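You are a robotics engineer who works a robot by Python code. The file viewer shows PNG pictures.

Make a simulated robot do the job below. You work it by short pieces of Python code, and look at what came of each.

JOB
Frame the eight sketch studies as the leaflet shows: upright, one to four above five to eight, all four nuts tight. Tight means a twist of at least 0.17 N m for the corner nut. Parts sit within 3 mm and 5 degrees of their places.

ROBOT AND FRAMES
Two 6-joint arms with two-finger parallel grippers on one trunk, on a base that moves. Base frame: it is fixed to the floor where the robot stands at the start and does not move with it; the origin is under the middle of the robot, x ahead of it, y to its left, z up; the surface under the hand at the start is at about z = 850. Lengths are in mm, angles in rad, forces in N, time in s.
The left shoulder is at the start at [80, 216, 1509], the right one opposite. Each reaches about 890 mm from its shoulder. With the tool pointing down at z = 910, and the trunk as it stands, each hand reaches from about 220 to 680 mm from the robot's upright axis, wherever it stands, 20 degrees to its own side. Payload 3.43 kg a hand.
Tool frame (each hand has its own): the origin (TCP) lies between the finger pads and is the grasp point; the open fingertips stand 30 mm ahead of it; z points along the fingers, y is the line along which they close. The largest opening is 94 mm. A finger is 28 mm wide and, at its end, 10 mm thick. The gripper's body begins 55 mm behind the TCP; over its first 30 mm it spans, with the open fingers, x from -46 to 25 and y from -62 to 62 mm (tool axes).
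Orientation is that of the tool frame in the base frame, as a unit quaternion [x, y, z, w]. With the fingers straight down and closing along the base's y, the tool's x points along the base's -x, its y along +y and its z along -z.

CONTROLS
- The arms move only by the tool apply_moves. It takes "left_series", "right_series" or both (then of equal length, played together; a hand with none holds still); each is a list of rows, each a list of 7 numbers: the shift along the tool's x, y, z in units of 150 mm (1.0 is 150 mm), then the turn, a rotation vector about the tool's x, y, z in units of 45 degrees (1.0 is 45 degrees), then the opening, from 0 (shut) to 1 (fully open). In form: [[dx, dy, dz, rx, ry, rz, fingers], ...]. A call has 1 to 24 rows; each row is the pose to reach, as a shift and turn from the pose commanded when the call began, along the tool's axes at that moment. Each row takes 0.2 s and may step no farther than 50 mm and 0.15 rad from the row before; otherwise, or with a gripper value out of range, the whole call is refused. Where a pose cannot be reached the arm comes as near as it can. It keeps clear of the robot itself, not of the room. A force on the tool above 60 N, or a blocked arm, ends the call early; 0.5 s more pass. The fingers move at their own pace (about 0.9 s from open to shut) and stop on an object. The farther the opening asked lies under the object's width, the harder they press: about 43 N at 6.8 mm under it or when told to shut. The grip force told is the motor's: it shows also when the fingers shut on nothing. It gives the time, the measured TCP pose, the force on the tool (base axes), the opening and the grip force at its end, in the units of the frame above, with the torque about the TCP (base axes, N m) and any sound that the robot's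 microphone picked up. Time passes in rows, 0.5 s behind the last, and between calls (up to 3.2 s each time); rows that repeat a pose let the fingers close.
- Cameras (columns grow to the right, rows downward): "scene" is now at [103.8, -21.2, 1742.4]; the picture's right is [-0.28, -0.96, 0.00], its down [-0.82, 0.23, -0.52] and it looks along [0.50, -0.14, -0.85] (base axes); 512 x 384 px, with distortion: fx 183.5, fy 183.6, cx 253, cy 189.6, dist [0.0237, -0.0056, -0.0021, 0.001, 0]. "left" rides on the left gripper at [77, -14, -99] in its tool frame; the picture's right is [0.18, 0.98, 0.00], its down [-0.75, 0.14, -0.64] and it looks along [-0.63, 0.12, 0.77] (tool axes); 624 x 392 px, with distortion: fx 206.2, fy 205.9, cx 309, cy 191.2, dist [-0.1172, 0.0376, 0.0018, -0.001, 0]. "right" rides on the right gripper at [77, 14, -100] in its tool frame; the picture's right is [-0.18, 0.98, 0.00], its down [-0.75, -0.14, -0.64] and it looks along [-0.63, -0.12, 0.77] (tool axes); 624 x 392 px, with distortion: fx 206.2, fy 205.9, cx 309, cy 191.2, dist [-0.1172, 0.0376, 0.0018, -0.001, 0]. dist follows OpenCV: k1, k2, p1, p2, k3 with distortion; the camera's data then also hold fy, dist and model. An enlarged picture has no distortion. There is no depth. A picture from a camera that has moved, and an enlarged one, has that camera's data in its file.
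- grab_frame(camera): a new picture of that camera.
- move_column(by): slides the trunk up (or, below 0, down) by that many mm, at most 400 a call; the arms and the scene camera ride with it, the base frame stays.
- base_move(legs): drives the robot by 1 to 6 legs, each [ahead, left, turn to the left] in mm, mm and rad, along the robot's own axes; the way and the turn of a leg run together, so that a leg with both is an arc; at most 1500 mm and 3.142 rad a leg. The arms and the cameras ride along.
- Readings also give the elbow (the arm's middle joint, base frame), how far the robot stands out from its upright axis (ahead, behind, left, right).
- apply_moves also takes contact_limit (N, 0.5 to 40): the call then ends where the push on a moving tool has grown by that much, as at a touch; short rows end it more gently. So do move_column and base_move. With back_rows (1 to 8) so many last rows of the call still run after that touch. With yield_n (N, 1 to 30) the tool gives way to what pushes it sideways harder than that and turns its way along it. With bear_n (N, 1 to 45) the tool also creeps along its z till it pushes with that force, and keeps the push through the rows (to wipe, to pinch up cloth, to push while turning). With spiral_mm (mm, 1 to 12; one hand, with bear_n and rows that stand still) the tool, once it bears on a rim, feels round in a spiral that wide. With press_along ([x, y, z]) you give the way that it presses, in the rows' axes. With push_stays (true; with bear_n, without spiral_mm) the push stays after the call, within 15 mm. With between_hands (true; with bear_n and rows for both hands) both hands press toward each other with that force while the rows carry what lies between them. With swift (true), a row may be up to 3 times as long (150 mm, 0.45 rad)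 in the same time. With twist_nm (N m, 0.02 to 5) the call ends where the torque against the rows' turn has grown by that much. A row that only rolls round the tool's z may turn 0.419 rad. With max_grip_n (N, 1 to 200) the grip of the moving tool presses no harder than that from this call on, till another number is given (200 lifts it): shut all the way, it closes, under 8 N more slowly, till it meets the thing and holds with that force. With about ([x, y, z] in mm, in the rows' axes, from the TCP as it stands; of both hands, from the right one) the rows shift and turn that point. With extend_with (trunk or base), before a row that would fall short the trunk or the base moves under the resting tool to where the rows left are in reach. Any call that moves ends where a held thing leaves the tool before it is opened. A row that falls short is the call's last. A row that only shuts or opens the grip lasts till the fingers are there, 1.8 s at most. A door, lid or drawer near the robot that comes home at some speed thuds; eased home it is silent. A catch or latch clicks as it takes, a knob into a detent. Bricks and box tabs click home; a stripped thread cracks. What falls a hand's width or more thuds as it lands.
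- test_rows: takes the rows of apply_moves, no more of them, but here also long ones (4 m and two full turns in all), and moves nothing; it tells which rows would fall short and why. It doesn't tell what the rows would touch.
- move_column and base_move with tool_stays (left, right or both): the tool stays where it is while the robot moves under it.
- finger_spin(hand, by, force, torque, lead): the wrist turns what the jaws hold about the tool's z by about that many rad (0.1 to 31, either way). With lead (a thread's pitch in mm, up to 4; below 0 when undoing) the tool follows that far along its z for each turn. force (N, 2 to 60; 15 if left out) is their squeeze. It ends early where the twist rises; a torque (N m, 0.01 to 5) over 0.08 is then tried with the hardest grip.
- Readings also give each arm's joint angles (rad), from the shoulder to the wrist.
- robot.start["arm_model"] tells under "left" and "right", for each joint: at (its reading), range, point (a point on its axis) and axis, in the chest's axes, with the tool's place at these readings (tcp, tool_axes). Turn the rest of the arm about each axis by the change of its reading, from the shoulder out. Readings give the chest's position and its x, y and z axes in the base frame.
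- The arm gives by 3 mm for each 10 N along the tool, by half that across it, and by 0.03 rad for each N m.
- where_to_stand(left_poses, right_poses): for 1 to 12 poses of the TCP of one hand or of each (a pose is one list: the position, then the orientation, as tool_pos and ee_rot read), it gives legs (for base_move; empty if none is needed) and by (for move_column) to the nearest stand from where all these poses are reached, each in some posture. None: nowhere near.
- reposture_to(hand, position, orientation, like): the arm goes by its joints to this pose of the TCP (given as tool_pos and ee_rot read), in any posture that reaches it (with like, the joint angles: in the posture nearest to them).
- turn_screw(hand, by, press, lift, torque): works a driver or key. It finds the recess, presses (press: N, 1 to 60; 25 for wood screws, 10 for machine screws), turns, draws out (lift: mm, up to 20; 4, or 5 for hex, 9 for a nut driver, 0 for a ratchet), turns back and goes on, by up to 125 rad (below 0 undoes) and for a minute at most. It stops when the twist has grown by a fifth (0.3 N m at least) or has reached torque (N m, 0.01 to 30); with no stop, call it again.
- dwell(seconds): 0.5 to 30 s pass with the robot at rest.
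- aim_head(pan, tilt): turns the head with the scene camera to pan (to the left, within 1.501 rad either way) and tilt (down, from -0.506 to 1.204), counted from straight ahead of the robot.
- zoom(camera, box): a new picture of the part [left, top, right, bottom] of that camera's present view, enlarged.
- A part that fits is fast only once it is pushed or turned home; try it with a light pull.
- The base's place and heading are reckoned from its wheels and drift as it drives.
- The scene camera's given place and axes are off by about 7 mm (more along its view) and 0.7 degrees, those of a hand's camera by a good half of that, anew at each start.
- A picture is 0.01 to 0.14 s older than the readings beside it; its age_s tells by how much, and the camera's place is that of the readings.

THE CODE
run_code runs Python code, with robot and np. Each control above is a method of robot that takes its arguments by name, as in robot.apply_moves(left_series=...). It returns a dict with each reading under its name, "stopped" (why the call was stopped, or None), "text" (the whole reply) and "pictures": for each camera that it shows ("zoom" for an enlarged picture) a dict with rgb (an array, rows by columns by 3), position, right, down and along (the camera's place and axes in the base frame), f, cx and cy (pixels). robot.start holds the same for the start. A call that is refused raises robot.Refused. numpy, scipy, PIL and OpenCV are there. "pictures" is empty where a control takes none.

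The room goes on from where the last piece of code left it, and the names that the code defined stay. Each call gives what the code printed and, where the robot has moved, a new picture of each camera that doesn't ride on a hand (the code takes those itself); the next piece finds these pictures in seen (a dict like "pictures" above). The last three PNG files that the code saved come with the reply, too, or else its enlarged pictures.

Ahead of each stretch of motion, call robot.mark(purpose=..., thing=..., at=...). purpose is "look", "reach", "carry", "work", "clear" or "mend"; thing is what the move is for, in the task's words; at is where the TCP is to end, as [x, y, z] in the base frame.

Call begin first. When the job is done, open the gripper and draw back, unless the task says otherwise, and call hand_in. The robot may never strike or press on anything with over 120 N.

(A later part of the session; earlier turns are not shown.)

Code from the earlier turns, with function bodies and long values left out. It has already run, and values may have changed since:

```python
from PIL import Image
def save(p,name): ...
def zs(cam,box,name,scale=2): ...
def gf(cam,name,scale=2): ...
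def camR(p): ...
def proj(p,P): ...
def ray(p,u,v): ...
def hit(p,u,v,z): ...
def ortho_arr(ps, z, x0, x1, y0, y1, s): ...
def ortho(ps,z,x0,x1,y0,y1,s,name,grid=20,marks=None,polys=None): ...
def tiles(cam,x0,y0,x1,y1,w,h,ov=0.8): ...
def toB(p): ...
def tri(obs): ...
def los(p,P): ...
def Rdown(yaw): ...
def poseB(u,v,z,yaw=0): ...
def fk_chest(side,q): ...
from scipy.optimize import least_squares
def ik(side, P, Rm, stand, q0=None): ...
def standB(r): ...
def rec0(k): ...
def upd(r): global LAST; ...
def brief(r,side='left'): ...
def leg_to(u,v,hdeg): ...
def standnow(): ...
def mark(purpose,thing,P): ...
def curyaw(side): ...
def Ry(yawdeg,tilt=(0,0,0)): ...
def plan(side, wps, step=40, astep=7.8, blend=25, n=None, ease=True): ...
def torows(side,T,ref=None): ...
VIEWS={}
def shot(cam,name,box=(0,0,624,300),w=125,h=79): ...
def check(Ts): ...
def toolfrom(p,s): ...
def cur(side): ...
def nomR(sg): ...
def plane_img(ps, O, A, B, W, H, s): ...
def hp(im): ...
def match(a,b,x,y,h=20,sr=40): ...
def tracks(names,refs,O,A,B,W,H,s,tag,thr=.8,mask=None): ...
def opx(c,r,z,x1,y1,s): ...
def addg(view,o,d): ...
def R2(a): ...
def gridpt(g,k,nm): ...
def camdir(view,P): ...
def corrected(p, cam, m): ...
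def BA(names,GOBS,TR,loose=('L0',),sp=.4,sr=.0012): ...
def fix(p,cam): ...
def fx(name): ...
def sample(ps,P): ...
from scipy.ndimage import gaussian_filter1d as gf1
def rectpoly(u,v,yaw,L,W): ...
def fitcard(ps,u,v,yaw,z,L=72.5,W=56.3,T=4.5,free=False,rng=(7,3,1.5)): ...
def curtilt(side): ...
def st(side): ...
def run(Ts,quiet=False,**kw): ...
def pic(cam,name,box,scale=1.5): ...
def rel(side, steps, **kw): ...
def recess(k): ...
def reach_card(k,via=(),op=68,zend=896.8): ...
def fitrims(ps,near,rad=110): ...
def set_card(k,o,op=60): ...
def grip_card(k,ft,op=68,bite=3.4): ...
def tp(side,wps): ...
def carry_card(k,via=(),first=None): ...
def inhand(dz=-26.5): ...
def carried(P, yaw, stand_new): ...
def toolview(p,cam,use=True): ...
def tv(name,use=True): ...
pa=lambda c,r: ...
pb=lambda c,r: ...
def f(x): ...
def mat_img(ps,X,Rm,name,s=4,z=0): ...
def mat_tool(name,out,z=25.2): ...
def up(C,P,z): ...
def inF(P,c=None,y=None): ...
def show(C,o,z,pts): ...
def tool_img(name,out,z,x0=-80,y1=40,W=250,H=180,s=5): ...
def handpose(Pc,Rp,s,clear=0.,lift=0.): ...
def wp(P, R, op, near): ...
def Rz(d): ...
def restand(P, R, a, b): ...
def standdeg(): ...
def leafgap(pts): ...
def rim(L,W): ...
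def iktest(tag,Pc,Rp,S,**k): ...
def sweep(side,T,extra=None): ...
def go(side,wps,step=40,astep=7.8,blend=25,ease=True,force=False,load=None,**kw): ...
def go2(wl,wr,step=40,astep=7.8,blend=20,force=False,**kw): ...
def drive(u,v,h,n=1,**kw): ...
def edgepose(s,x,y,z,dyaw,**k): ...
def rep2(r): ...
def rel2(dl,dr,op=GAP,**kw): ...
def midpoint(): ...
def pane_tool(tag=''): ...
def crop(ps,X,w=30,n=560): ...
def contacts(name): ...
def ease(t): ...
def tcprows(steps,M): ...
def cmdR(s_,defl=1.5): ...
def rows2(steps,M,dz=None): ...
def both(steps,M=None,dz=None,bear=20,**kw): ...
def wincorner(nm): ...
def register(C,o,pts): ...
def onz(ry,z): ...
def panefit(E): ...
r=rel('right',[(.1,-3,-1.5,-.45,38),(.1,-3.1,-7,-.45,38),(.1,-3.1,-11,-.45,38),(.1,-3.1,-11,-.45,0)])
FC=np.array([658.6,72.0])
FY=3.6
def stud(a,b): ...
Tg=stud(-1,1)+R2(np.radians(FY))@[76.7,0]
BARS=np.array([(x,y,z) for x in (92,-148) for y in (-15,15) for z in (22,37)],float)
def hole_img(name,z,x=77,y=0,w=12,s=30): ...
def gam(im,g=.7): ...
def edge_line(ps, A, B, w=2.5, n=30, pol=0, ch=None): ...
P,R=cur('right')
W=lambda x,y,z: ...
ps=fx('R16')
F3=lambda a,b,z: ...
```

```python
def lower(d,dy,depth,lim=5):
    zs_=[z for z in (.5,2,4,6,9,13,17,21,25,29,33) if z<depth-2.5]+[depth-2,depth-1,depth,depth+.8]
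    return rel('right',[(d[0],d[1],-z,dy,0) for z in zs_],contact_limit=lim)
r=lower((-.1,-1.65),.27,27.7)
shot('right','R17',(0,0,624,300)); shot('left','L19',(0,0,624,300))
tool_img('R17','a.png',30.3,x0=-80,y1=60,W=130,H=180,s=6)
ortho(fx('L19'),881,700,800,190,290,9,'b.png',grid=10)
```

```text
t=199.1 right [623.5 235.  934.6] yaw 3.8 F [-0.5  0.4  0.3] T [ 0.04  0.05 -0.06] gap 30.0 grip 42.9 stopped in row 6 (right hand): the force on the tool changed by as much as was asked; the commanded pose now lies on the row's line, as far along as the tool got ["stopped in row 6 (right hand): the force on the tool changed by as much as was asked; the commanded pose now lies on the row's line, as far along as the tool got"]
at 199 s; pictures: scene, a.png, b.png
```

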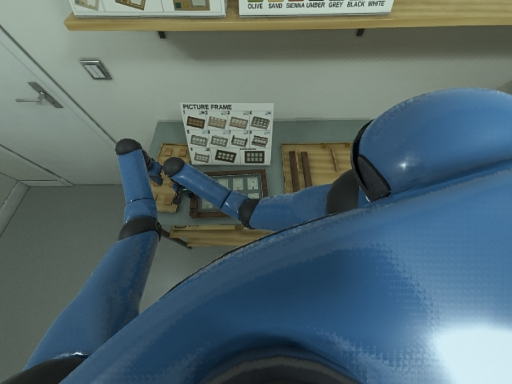

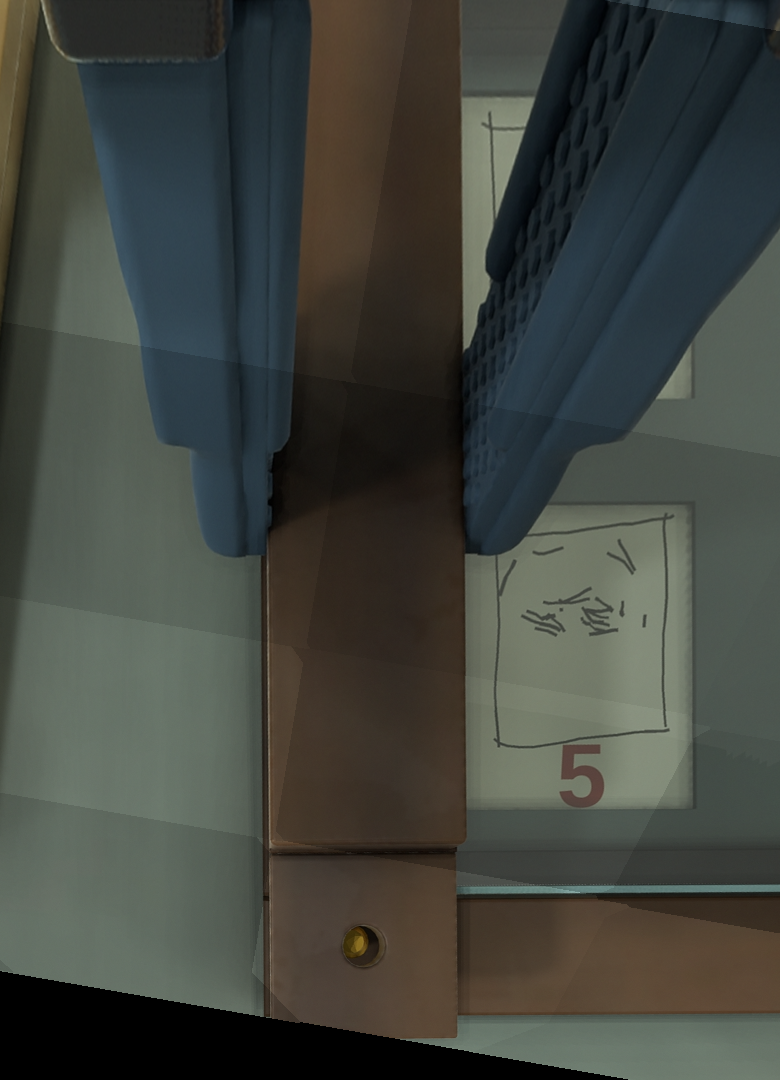

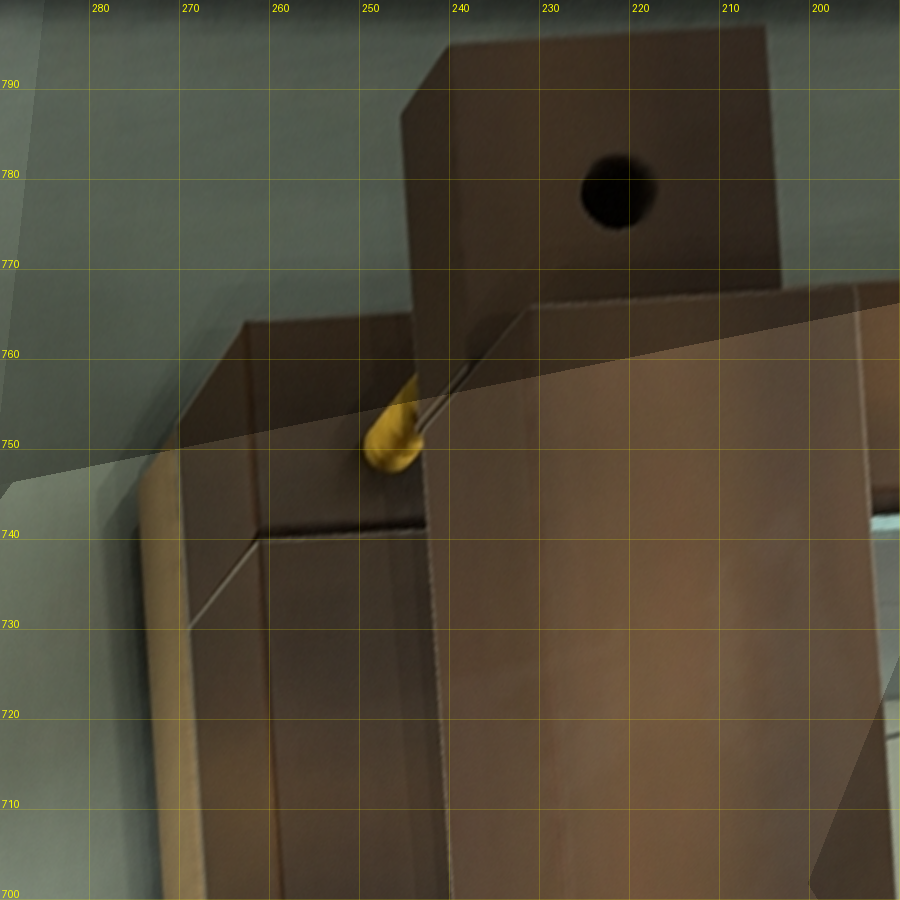

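```python
Image.fromarray(np.hstack([gam(hole_img('R16',30.3,w=8,s=40)),gam(hole_img('R17',30.3,w=8,s=40))])).save('a.png')
ortho(fx('R17'),874,520,700,170,270,7,'b.png',grid=0); print(fx('R17')[0]['position'],fx('L19')[0]['position'])
```

```text
[ 546.1   245.14 1032.82] [ 597.94  374.55 1063.79]
at 199 s; pictures: a.png, b.png
```

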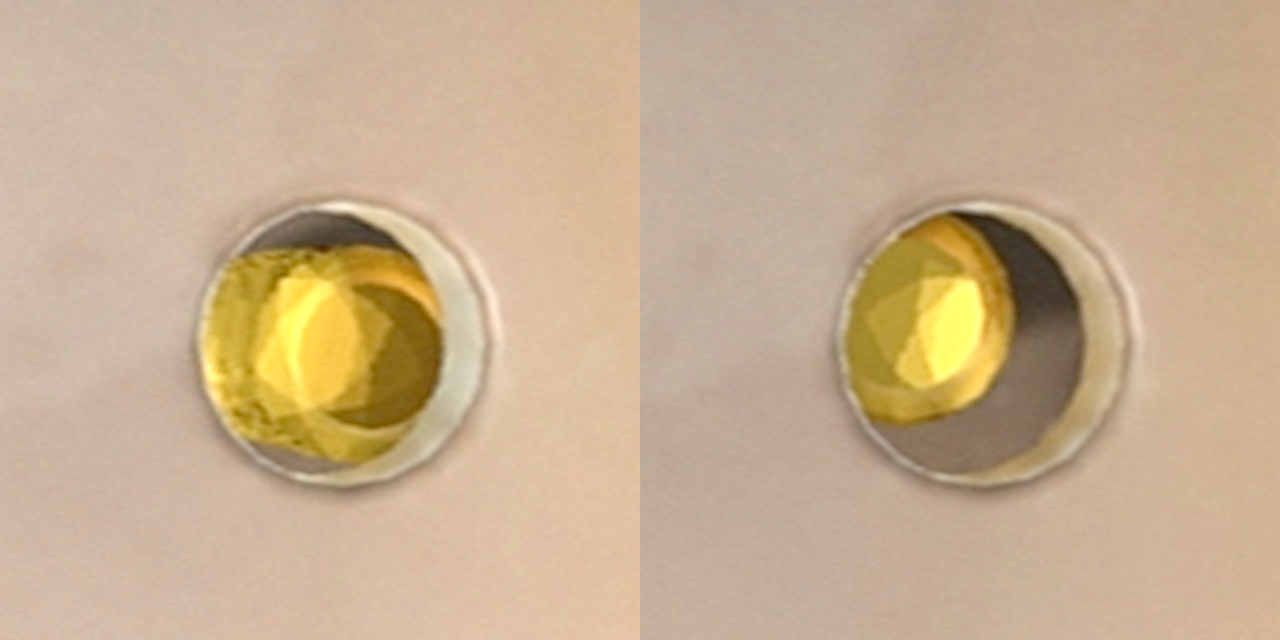

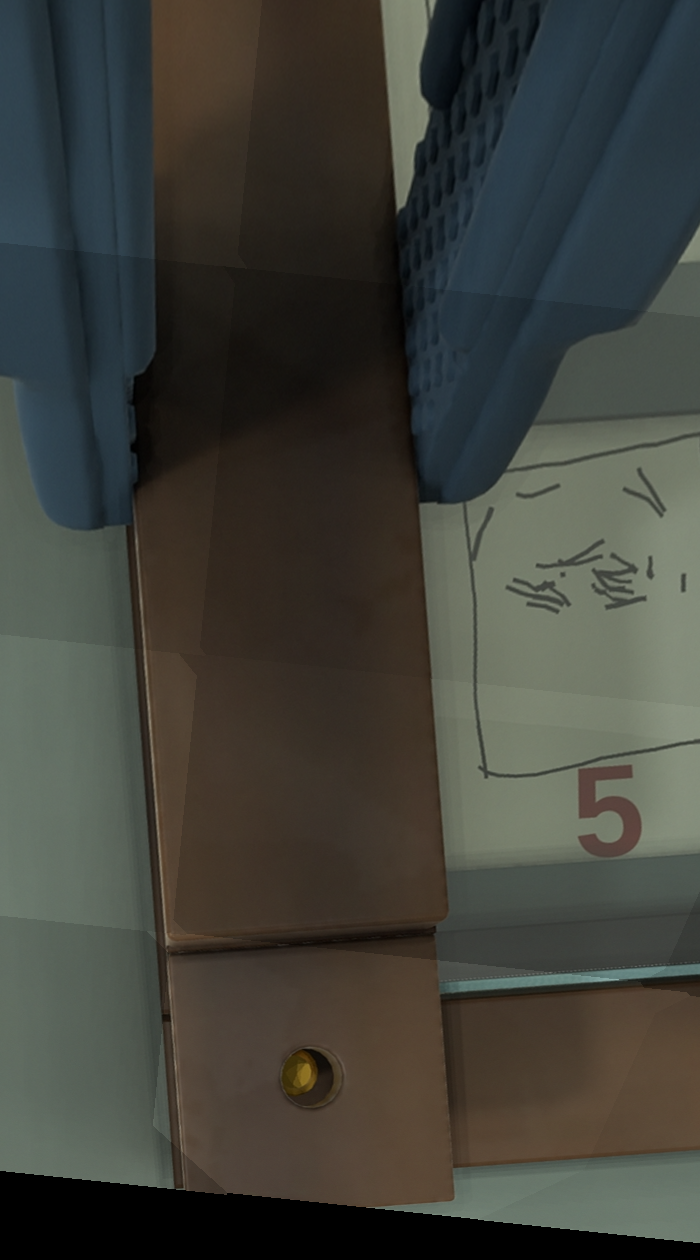

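```python
d=(.45,1.15); dy=-.2
r=rel('right',[(*d,.4,dy,0),(*d,0,dy,0)]+[(*d,-z,dy,0) for z in (1,2.5,5,9,13,17,20,22,23,23.8)],contact_limit=6)
shot('right','R17',(0,0,624,300)); shot('left','L19',(0,0,624,300))
tool_img('R17','a.png',30.3,x0=-80,y1=60,W=130,H=180,s=6)
ortho(fx('L19'),881,700,800,190,290,9,'b.png',grid=10)
```

```text
t=201.8 right [622.3 235.1 910.2] yaw 3.7 F [2.2 1.1 1.3] T [ 0.07 -0.1   0.02] gap 30.0 grip 43.1
at 202 s; pictures: scene, a.png, b.png
```

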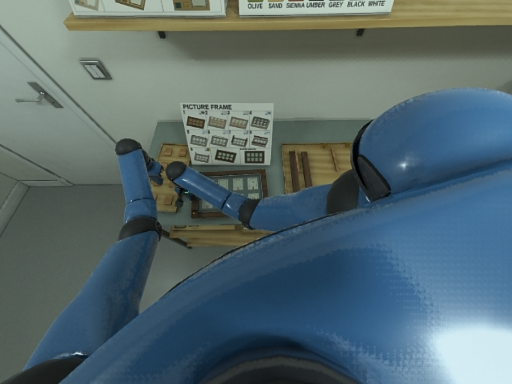

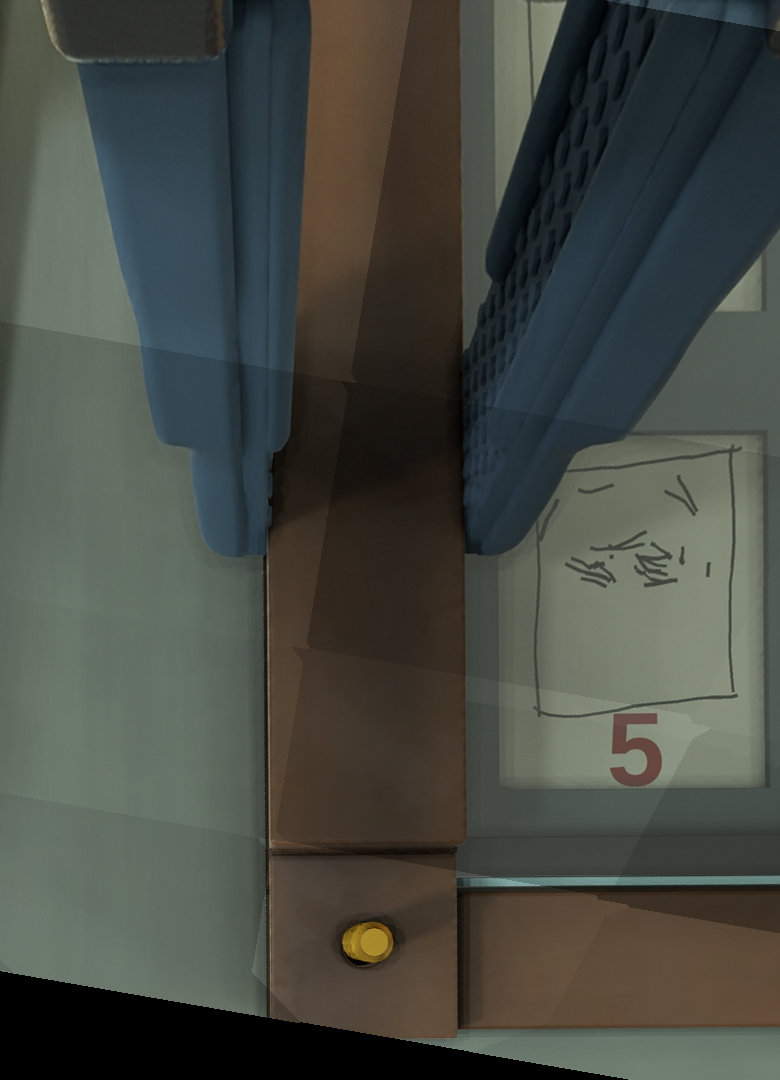

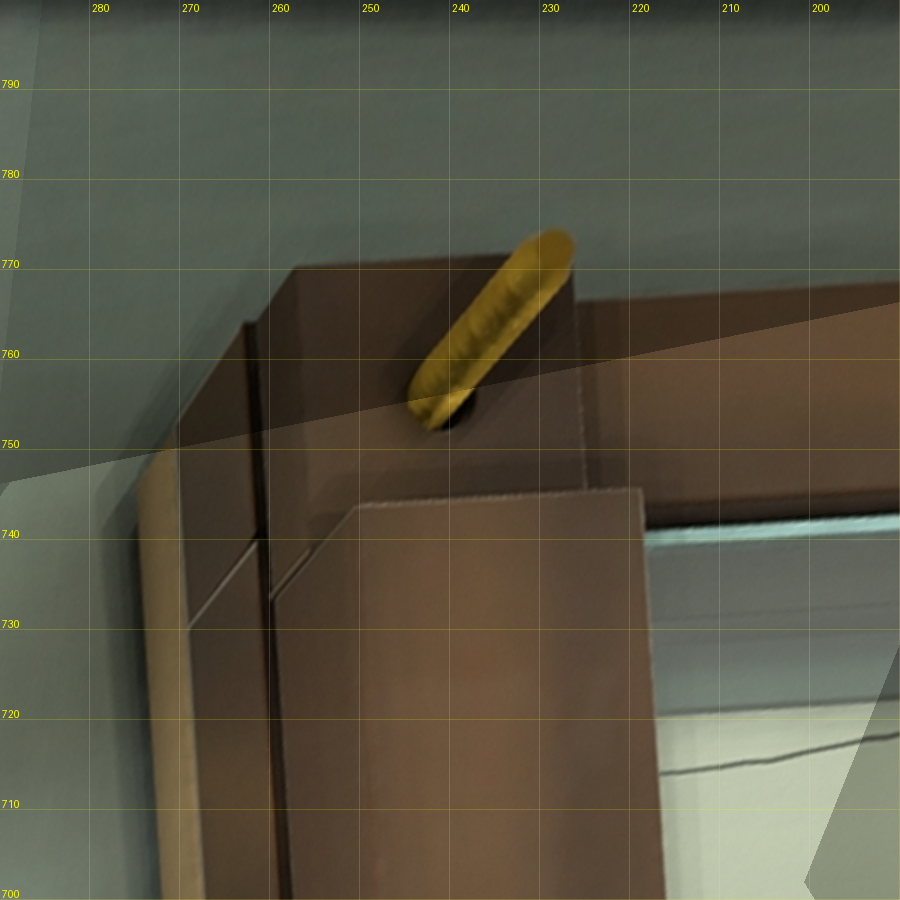

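```python
mark('clear','short bar',[622,235,945])
r=rel('right',[(0,0,-.5,0,0),(0,0,-.5,0,40)])
P,R=cur('right')
mark('reach','short bar',[638,-637.4,893])
go('right',[(P[0],P[1],930,3.7,40),(630,190,948,3.5,40),(650,-210,948,2.5,40),(638,-637.4,940,1.3,39),(638,-637.4,908,1.3,39)],blend=16)
shot('right','R18',(0,0,624,300))
tool_img('R18','a.png',cur('right')[0][2]-871.2,x0=-80,y1=60,W=130,H=180,s=6)
shot('left','L19',(0,0,624,300)); ortho(fx('L19'),881,600,800,190,290,5,'b.png',grid=0)
```

```text
t=203.4 right [622.1 234.8 909.1] yaw 3.6 F [-0.2  0.6 -0.2] T [0.04 0.02 0.03] gap 39.9 grip 0.0  
t=209.4 right [ 636.5 -636.4  907.8] yaw 1.4 tilt [0.2 0.5] F [-0.3 -0.6  0.3] gap 39.9 grip 0.1
at 209 s; pictures: scene, a.png, b.png
```

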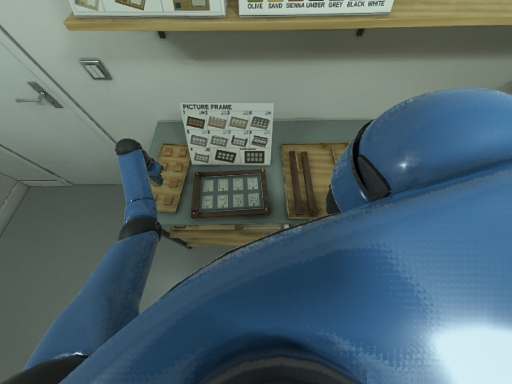

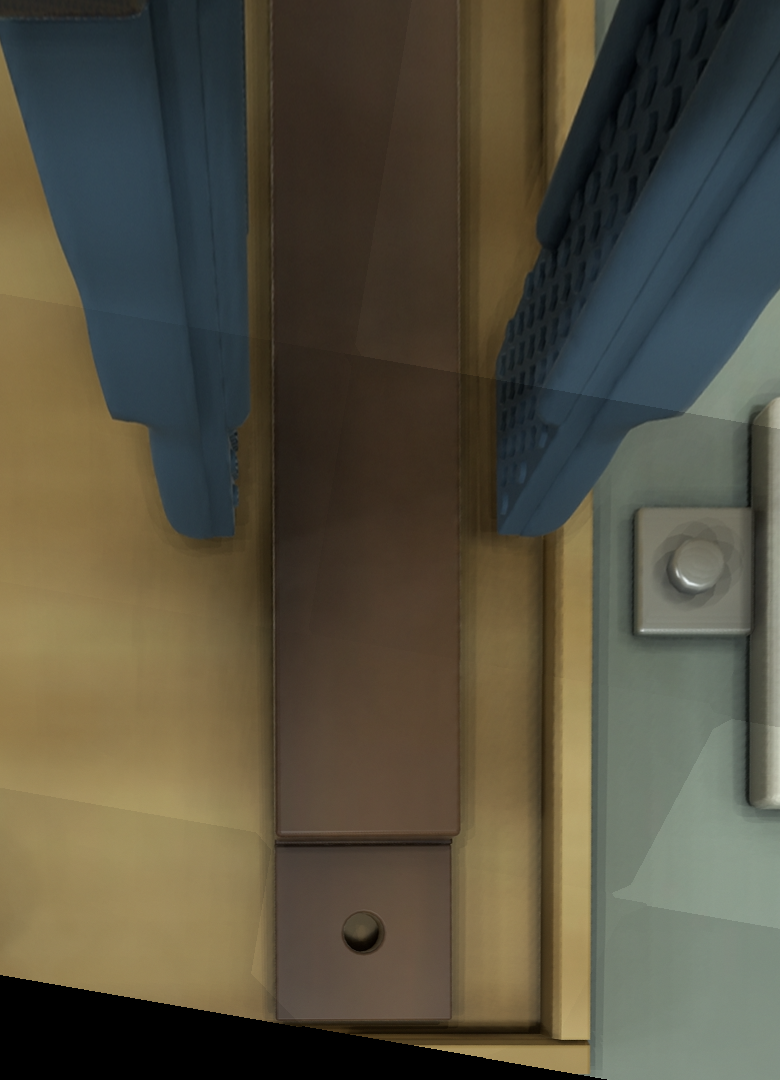

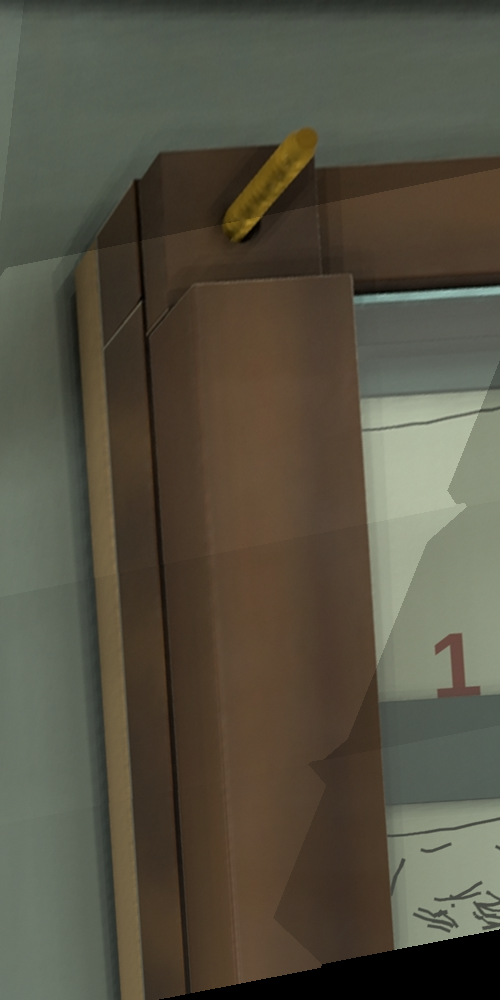

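```python
r=rel('right',[(.8,-1.1,-5,0,40),(.8,-1.1,-11,0,39),(.8,-1.1,-14,0,39),(.8,-1.1,-14,0,0)])
assert 27<r['right_finger_gap']<33
FC=np.array([659.6,72.8]); FY=3.8
Tg=stud(-1,-1)+R2(np.radians(FY))@[76.3,0]; print(Tg)
P,R=cur('right')
mark('carry','short bar',[*Tg,910])
go2([(612,250,990,0,94)],[(P[0],P[1],920,1.4,0),(640,-595,950,1.6,0),(*Tg,950,FY-.3,0),(*Tg,939,FY-.3,0)],step=36,blend=16)
shot('right','R19',(0,0,624,300))
tool_img('R19','a.png',30.3,x0=-80,y1=80,W=130,H=180,s=6)
Image.fromarray(gam(hole_img('R19',30.3,w=8,s=40))).save('b.png')
ortho(fx('R19'),874,530,790,-140,0,5,'c.png',grid=0); print(fx('R19')[0]['position'])
```

```text
t=211.1 right [ 637.8 -637.4  893.5] yaw 1.0 F [ 1.  -0.2  0.1] T [ 0.    0.   -0.02] gap 30.0 grip 42.7  
[642.46 -93.2 ]
t=215.1 left [611.9 248.6 989.4] yaw 0.3 tilt [ 0.1 -0. ] F [0.2 0.4 0. ] gap 93.9 grip 0.0 
t=215.1 right [641.7 -93.2 940. ] yaw 3.5 tilt [-0.  -0.5] F [ 0.8 -0.1 -0.5] gap 30.0 grip 42.7 
[ 563.41  -82.28 1037.41]
at 215 s; pictures: scene, a.png, b.png, c.png
```

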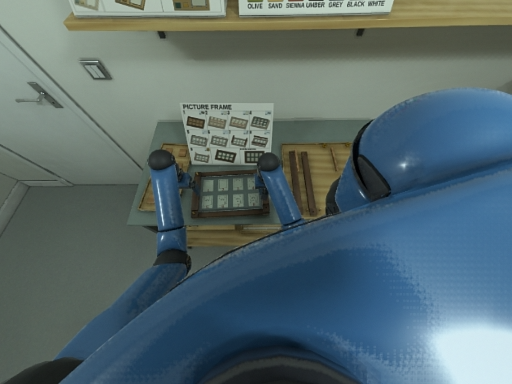

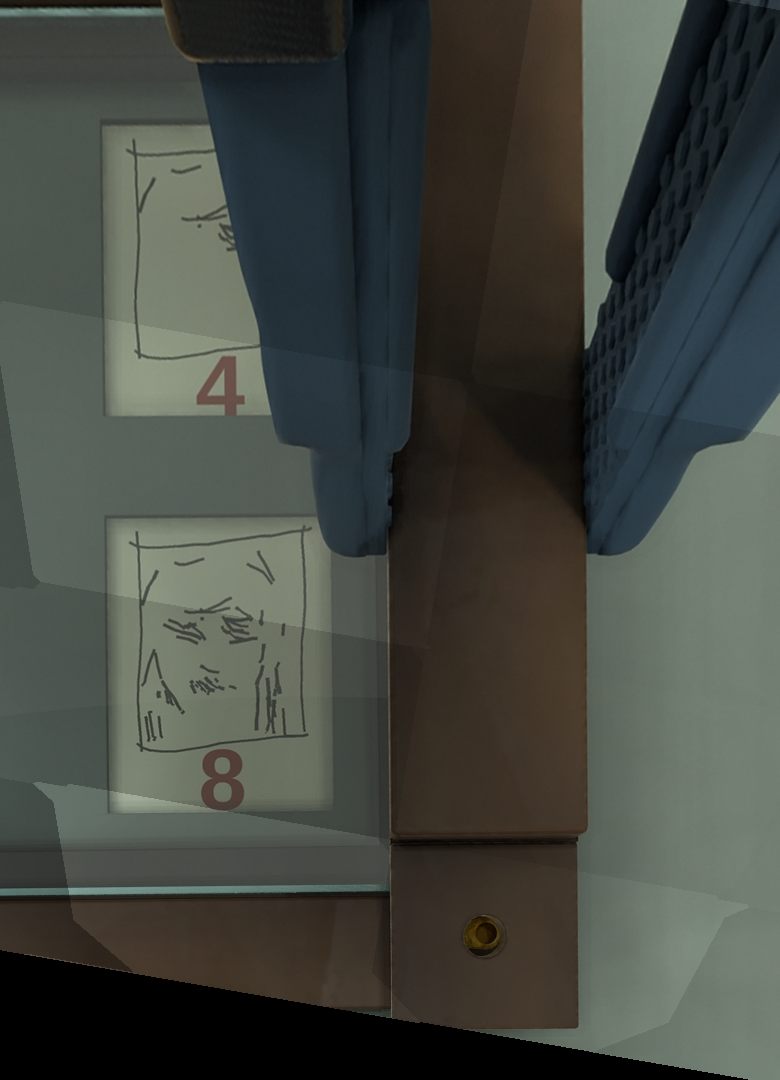

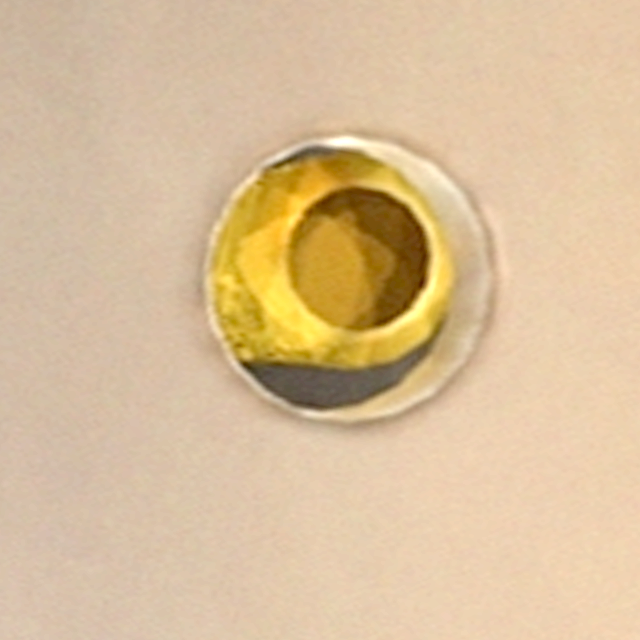

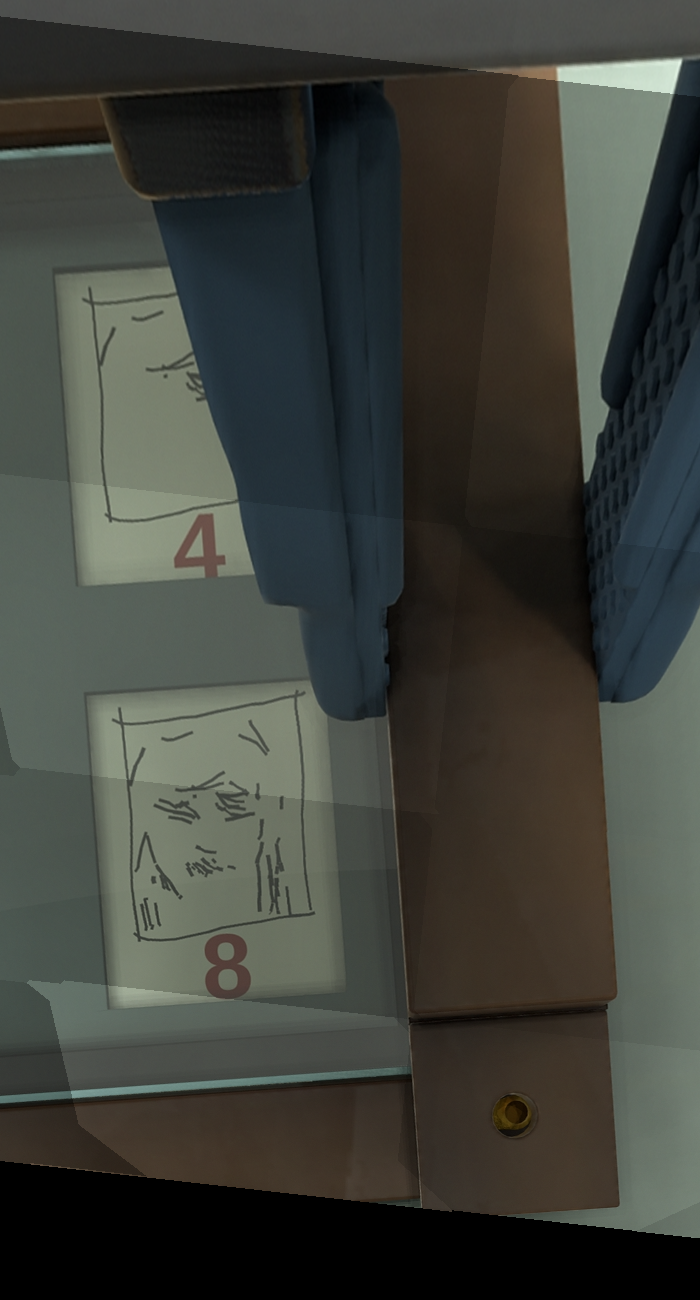

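```python
shot('right','R20',(0,0,624,300))
Image.fromarray(np.hstack([gam(hole_img('R19',30.3,w=8,s=40)),gam(hole_img('R20',30.3,w=8,s=40))])).save('a.png')
ps=fx('R20'); P,R=cur('right'); print(P,ps[0]['position'])
print('bar right',edge_line(ps,W(56,-15.5,22.9),W(-70,-15,22.9),w=1.2)[2:])
print('bar left',edge_line(ps,W(56,15,22.9),W(15,15,22.9),w=1.5)[2:])
A=up(ps[0]['position'],opx(107,1000,874,790,0,5),867); B=up(ps[0]['position'],opx(53,280,874,790,0,5),867)
print('windows',edge_line(ps,A,B,w=2,n=60)[2:])
```

```text
[641.68 -93.23 939.97] [ 563.41  -82.28 1037.41]
bar right (np.float64(3.8959542476739224), 24)
bar left (np.float64(3.995742212410025), 29)
windows (np.float64(4.252286502528796), 51)
at 215 s; pictures: a.png
```

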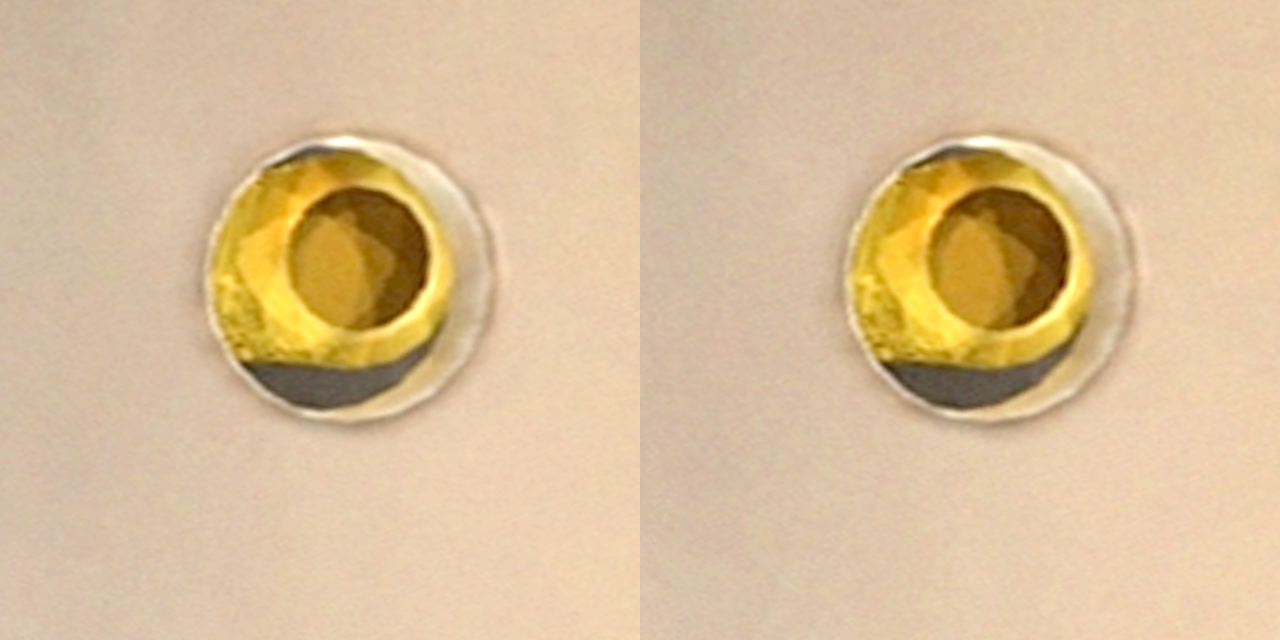

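```python
print(cur('right')[0], curyaw('right'), cur('left')[0], curyaw('left'))
```

```text
[641.68 -93.23 939.97] 3.4647278684599314 [611.89 248.62 989.44] 0.2848433400633894
at 215 s; pictures: none, as the robot has not moved
```

```python
mark('carry','short bar',(642.3,-94.1,910))
r=lower((0.6,-0.9),0.3,29,lim=5)
```

```text
t=218.0 right [641.2 -92.5 911.9] yaw 4.0 F [0.9 0.5 1.9] T [-0.06  0.22 -0.01] gap 30.0 grip 43.0
at 218 s; pictures: scene
```

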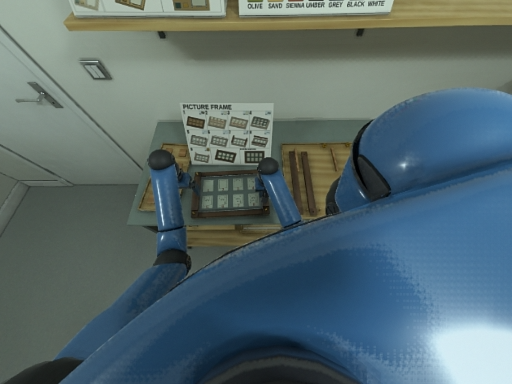

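```python
r=rel('right',[(0,0,-.7,0,0),(0,0,-1.4,0,0),(0,0,-2.1,0,0),(0,0,-2.6,0,0)],contact_limit=5)
shot('right','R')
gf('right','r.png')
```

```text
t=219.0 right [641.  -93.9 910.6] yaw 4.0 F [1.2 0.4 4.7] T [-0.09  0.35  0.02] gap 30.0 grip 43.3
at 219 s; pictures: scene, r.png
```

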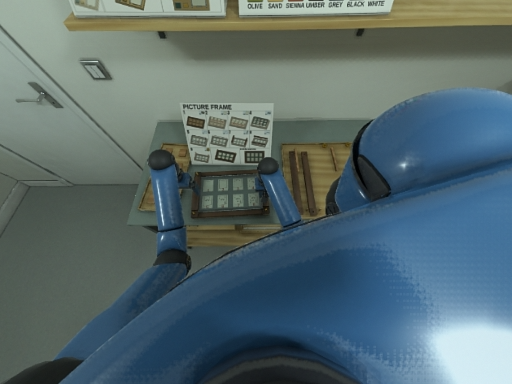

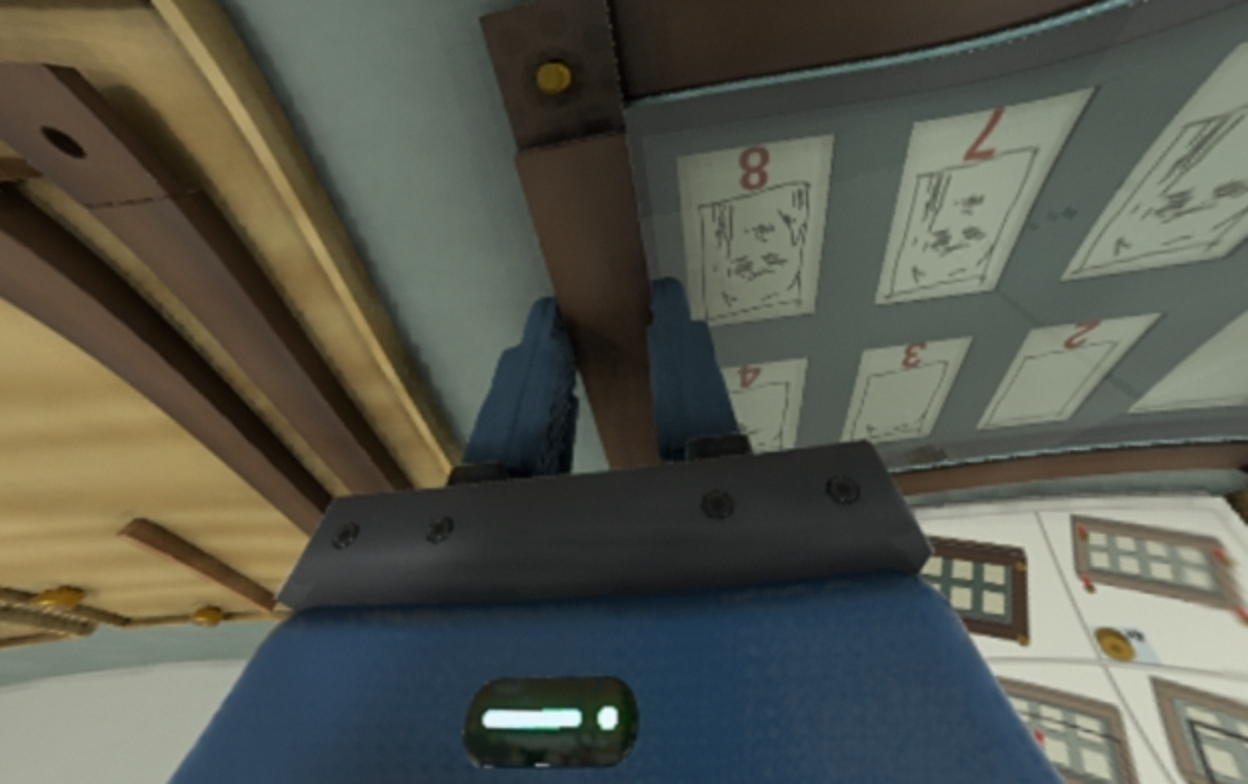

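```python
print(curtilt('right'))
zs('scene',(235,155,335,230),'s.png')
gf('left','l.png')
```

```text
[-0.08  0.09 -0.  ]
at 219 s; pictures: s.png, l.png
```

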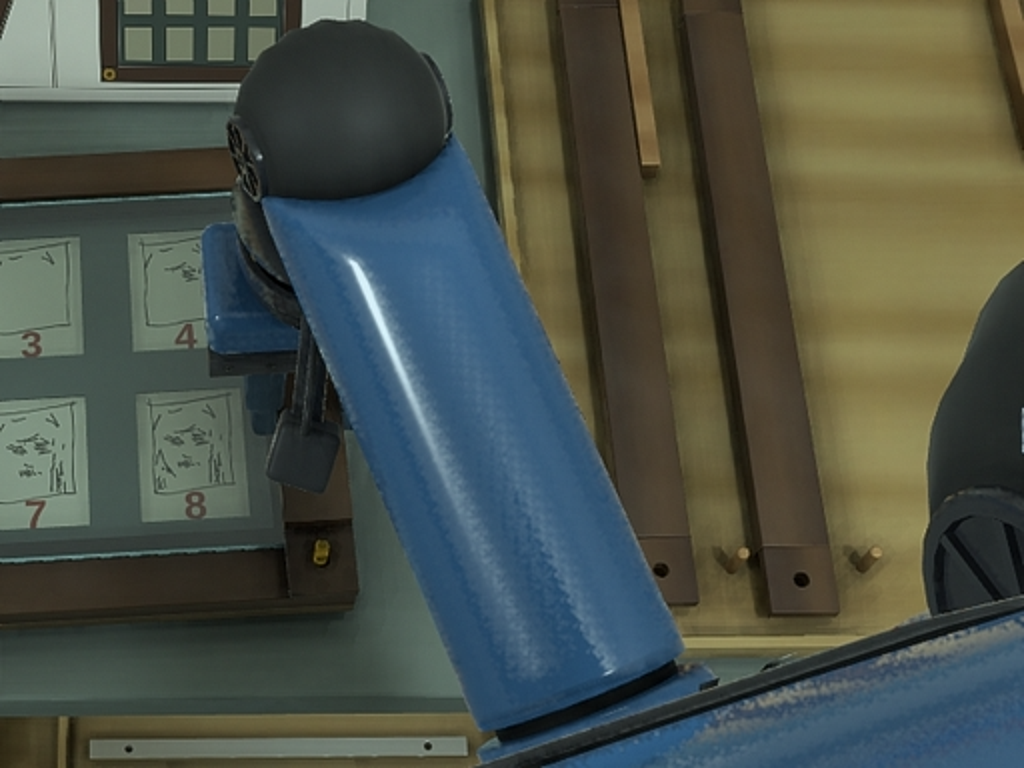

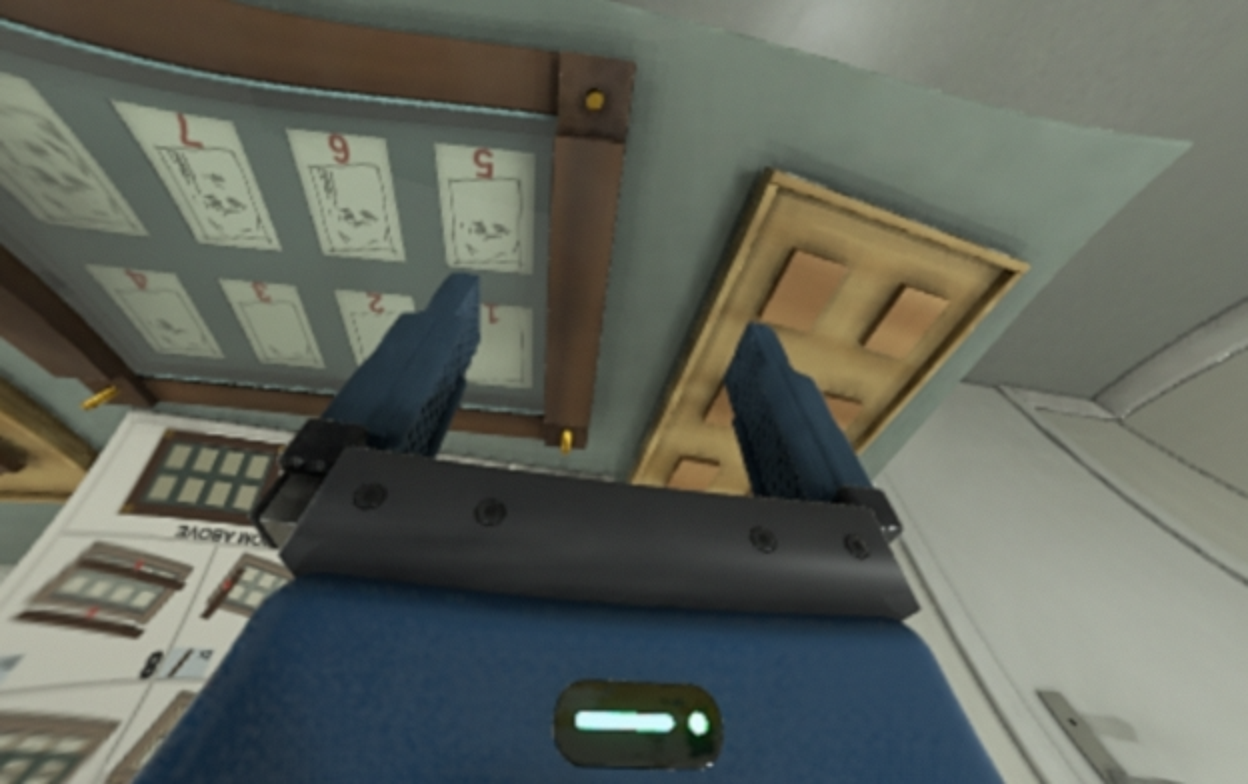

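```python
shot('scene','S',(195,135,345,230),60,45)
ortho(fx('S'),871.2,520,960,-420,-60,2.6,'a.png')
shot('right','R',(0,0,624,392))
ortho(fx('R'),871.2,520,960,-420,-60,2.6,'b.png')
```

```text
Traceback (most recent call last):
  File "code98", line 2, in <module>
    ortho(fx('S'),871.2,520,960,-420,-60,2.6,'a.png')
          ~~^^^^^
  File "code25", line 7, in fx
    V=VIEWS[name]; return [fix(p,V['cam']) for p in V['ps']]
                           ~~~^^^^^^^^^^^^
  File "code25", line 5, in fix
    q=dict(p); o,R=corrected(p,cam,MOUNT[cam]); q['position']=o; q['right'],q['down'],q['along']=R.T; return q
                                   ~~~~~^^^^^
KeyError: 'scene'
at 219 s; pictures: 3397_zoom.png, 3398_zoom.png, 3399_zoom.png
```

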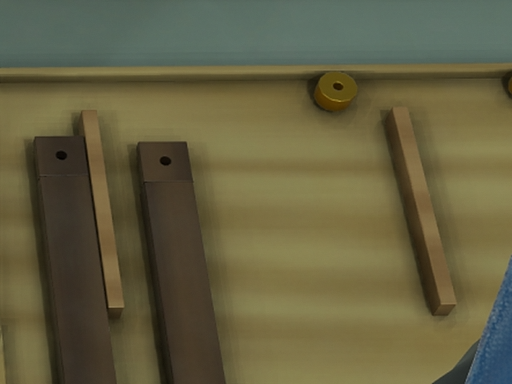

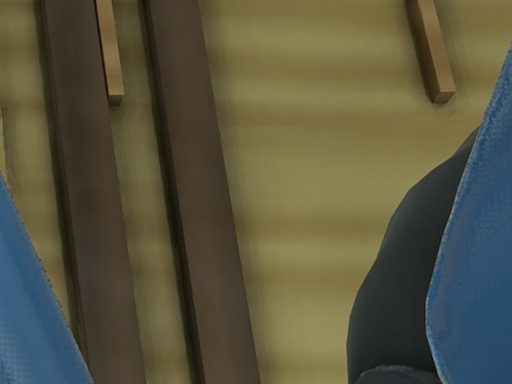

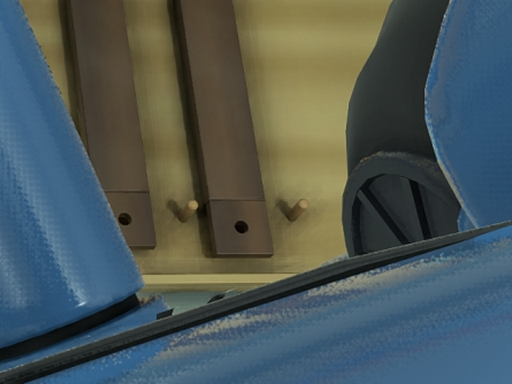

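```python
ortho(VIEWS['S']['ps'],871.2,520,960,-420,-60,2.6,'a.png')
shot('right','R',(0,0,624,392))
ortho(fx('R'),871.2,520,960,-420,-60,2.6,'b.png')
```

```text
at 219 s; pictures: a.png, b.png
```

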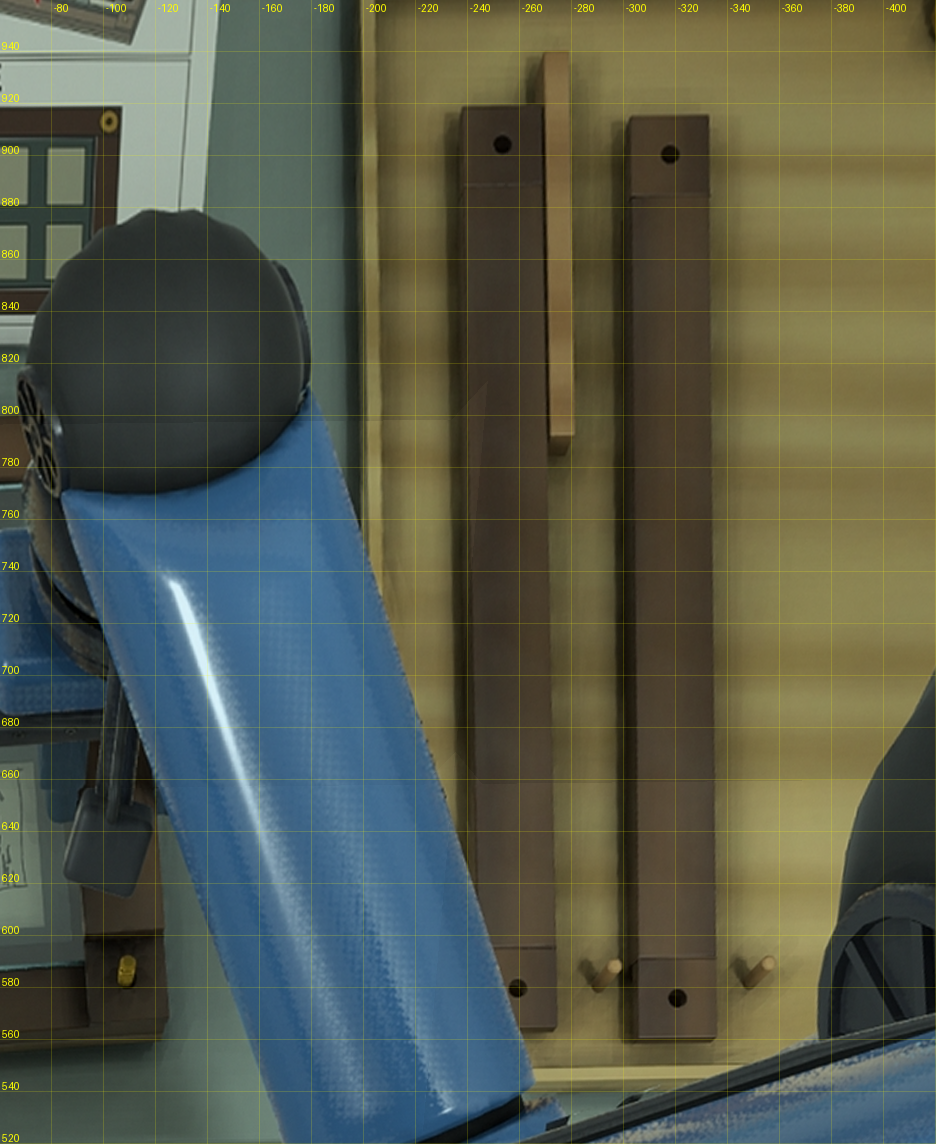

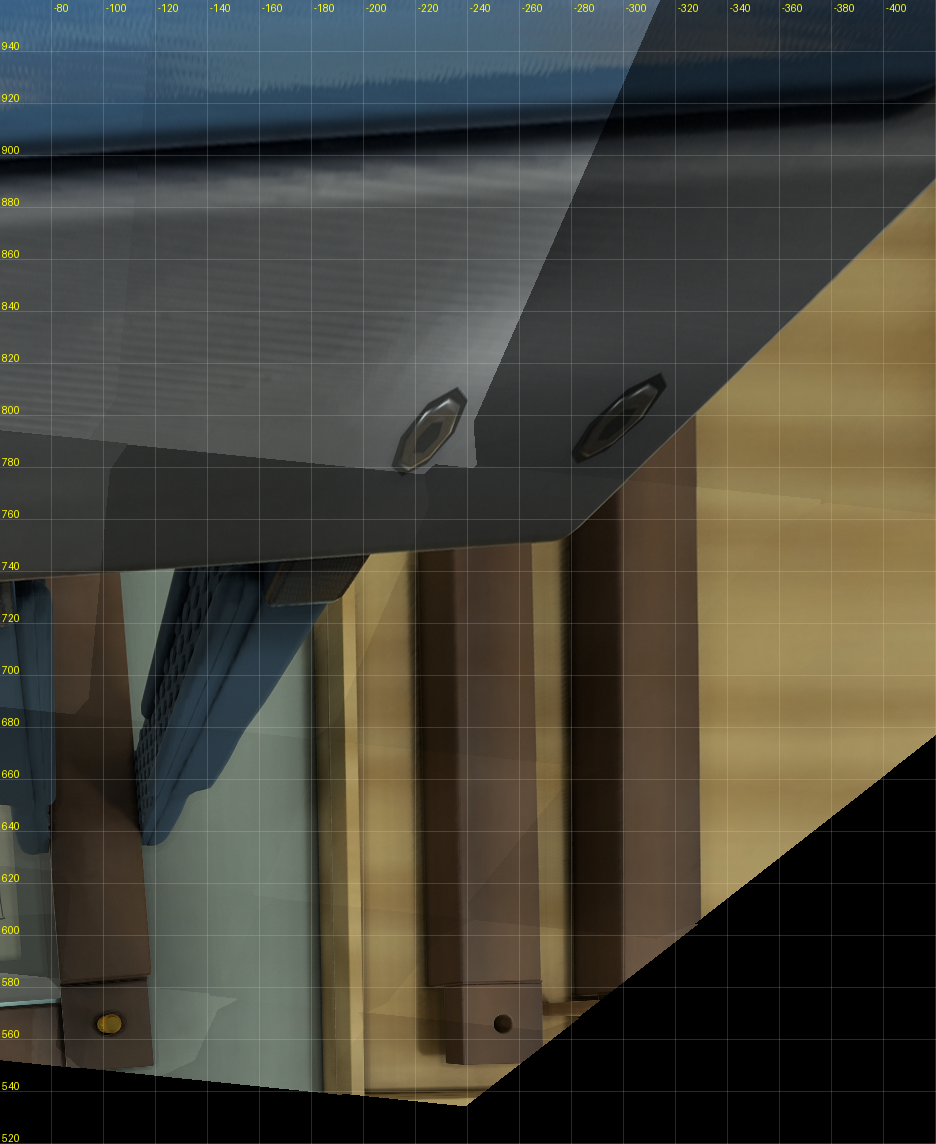

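```python
ps=fx('R')
print(edge_line(ps,(600,-268.6,871.2),(735,-265.5,871.2)), edge_line(ps,(600,-237.8,871.2),(735,-235,871.2)), edge_line(ps,(620,-330,871.2),(780,-328.3,871.2)))
mark('clear','short bar',(641,-94,938))
r=rel('right',[(0,0,0,0,44),(0,0,0,0,44),(0,0,1,0,44)])
mark('reach','long bar',(730.5,-250.7,894))
r=go('right',[(641,-94,944,4,46),(730.5,-250.7,940,1.1,46),(730.5,-250.7,894.2,1.1,46)],blend=20)
shot('right','R',(0,0,624,300))
tool_img('R','a.png',23,x0=-80,y1=100,W=200,H=180)
```

```text
(array([ 599.98, -267.65,  871.2 ]), array([ 734.98, -264.77,  871.2 ]), np.float64(1.222558164296361), 30) (array([ 600. , -237.7,  871.2]), array([ 734.99, -234.73,  871.2 ]), np.float64(1.2598902469544877), 20) (array([ 619.99, -329.49,  871.2 ]), array([ 779.99, -327.71,  871.2 ]), np.float64(0.6387145672405218), 30)
t=220.9 right [642.3 -94.1 909.2] yaw 4.0 F [ 0.4  0.4 -0.7] T [0.02 0.04 0.  ] gap 43.9 grip 0.0  
t=223.0 right [ 728.4 -249.6  892.7] yaw 1.0 tilt [0.2 0.1] F [-0.9  0.3  0.1] gap 46.0 grip 0.1
at 223 s; pictures: scene, a.png
```

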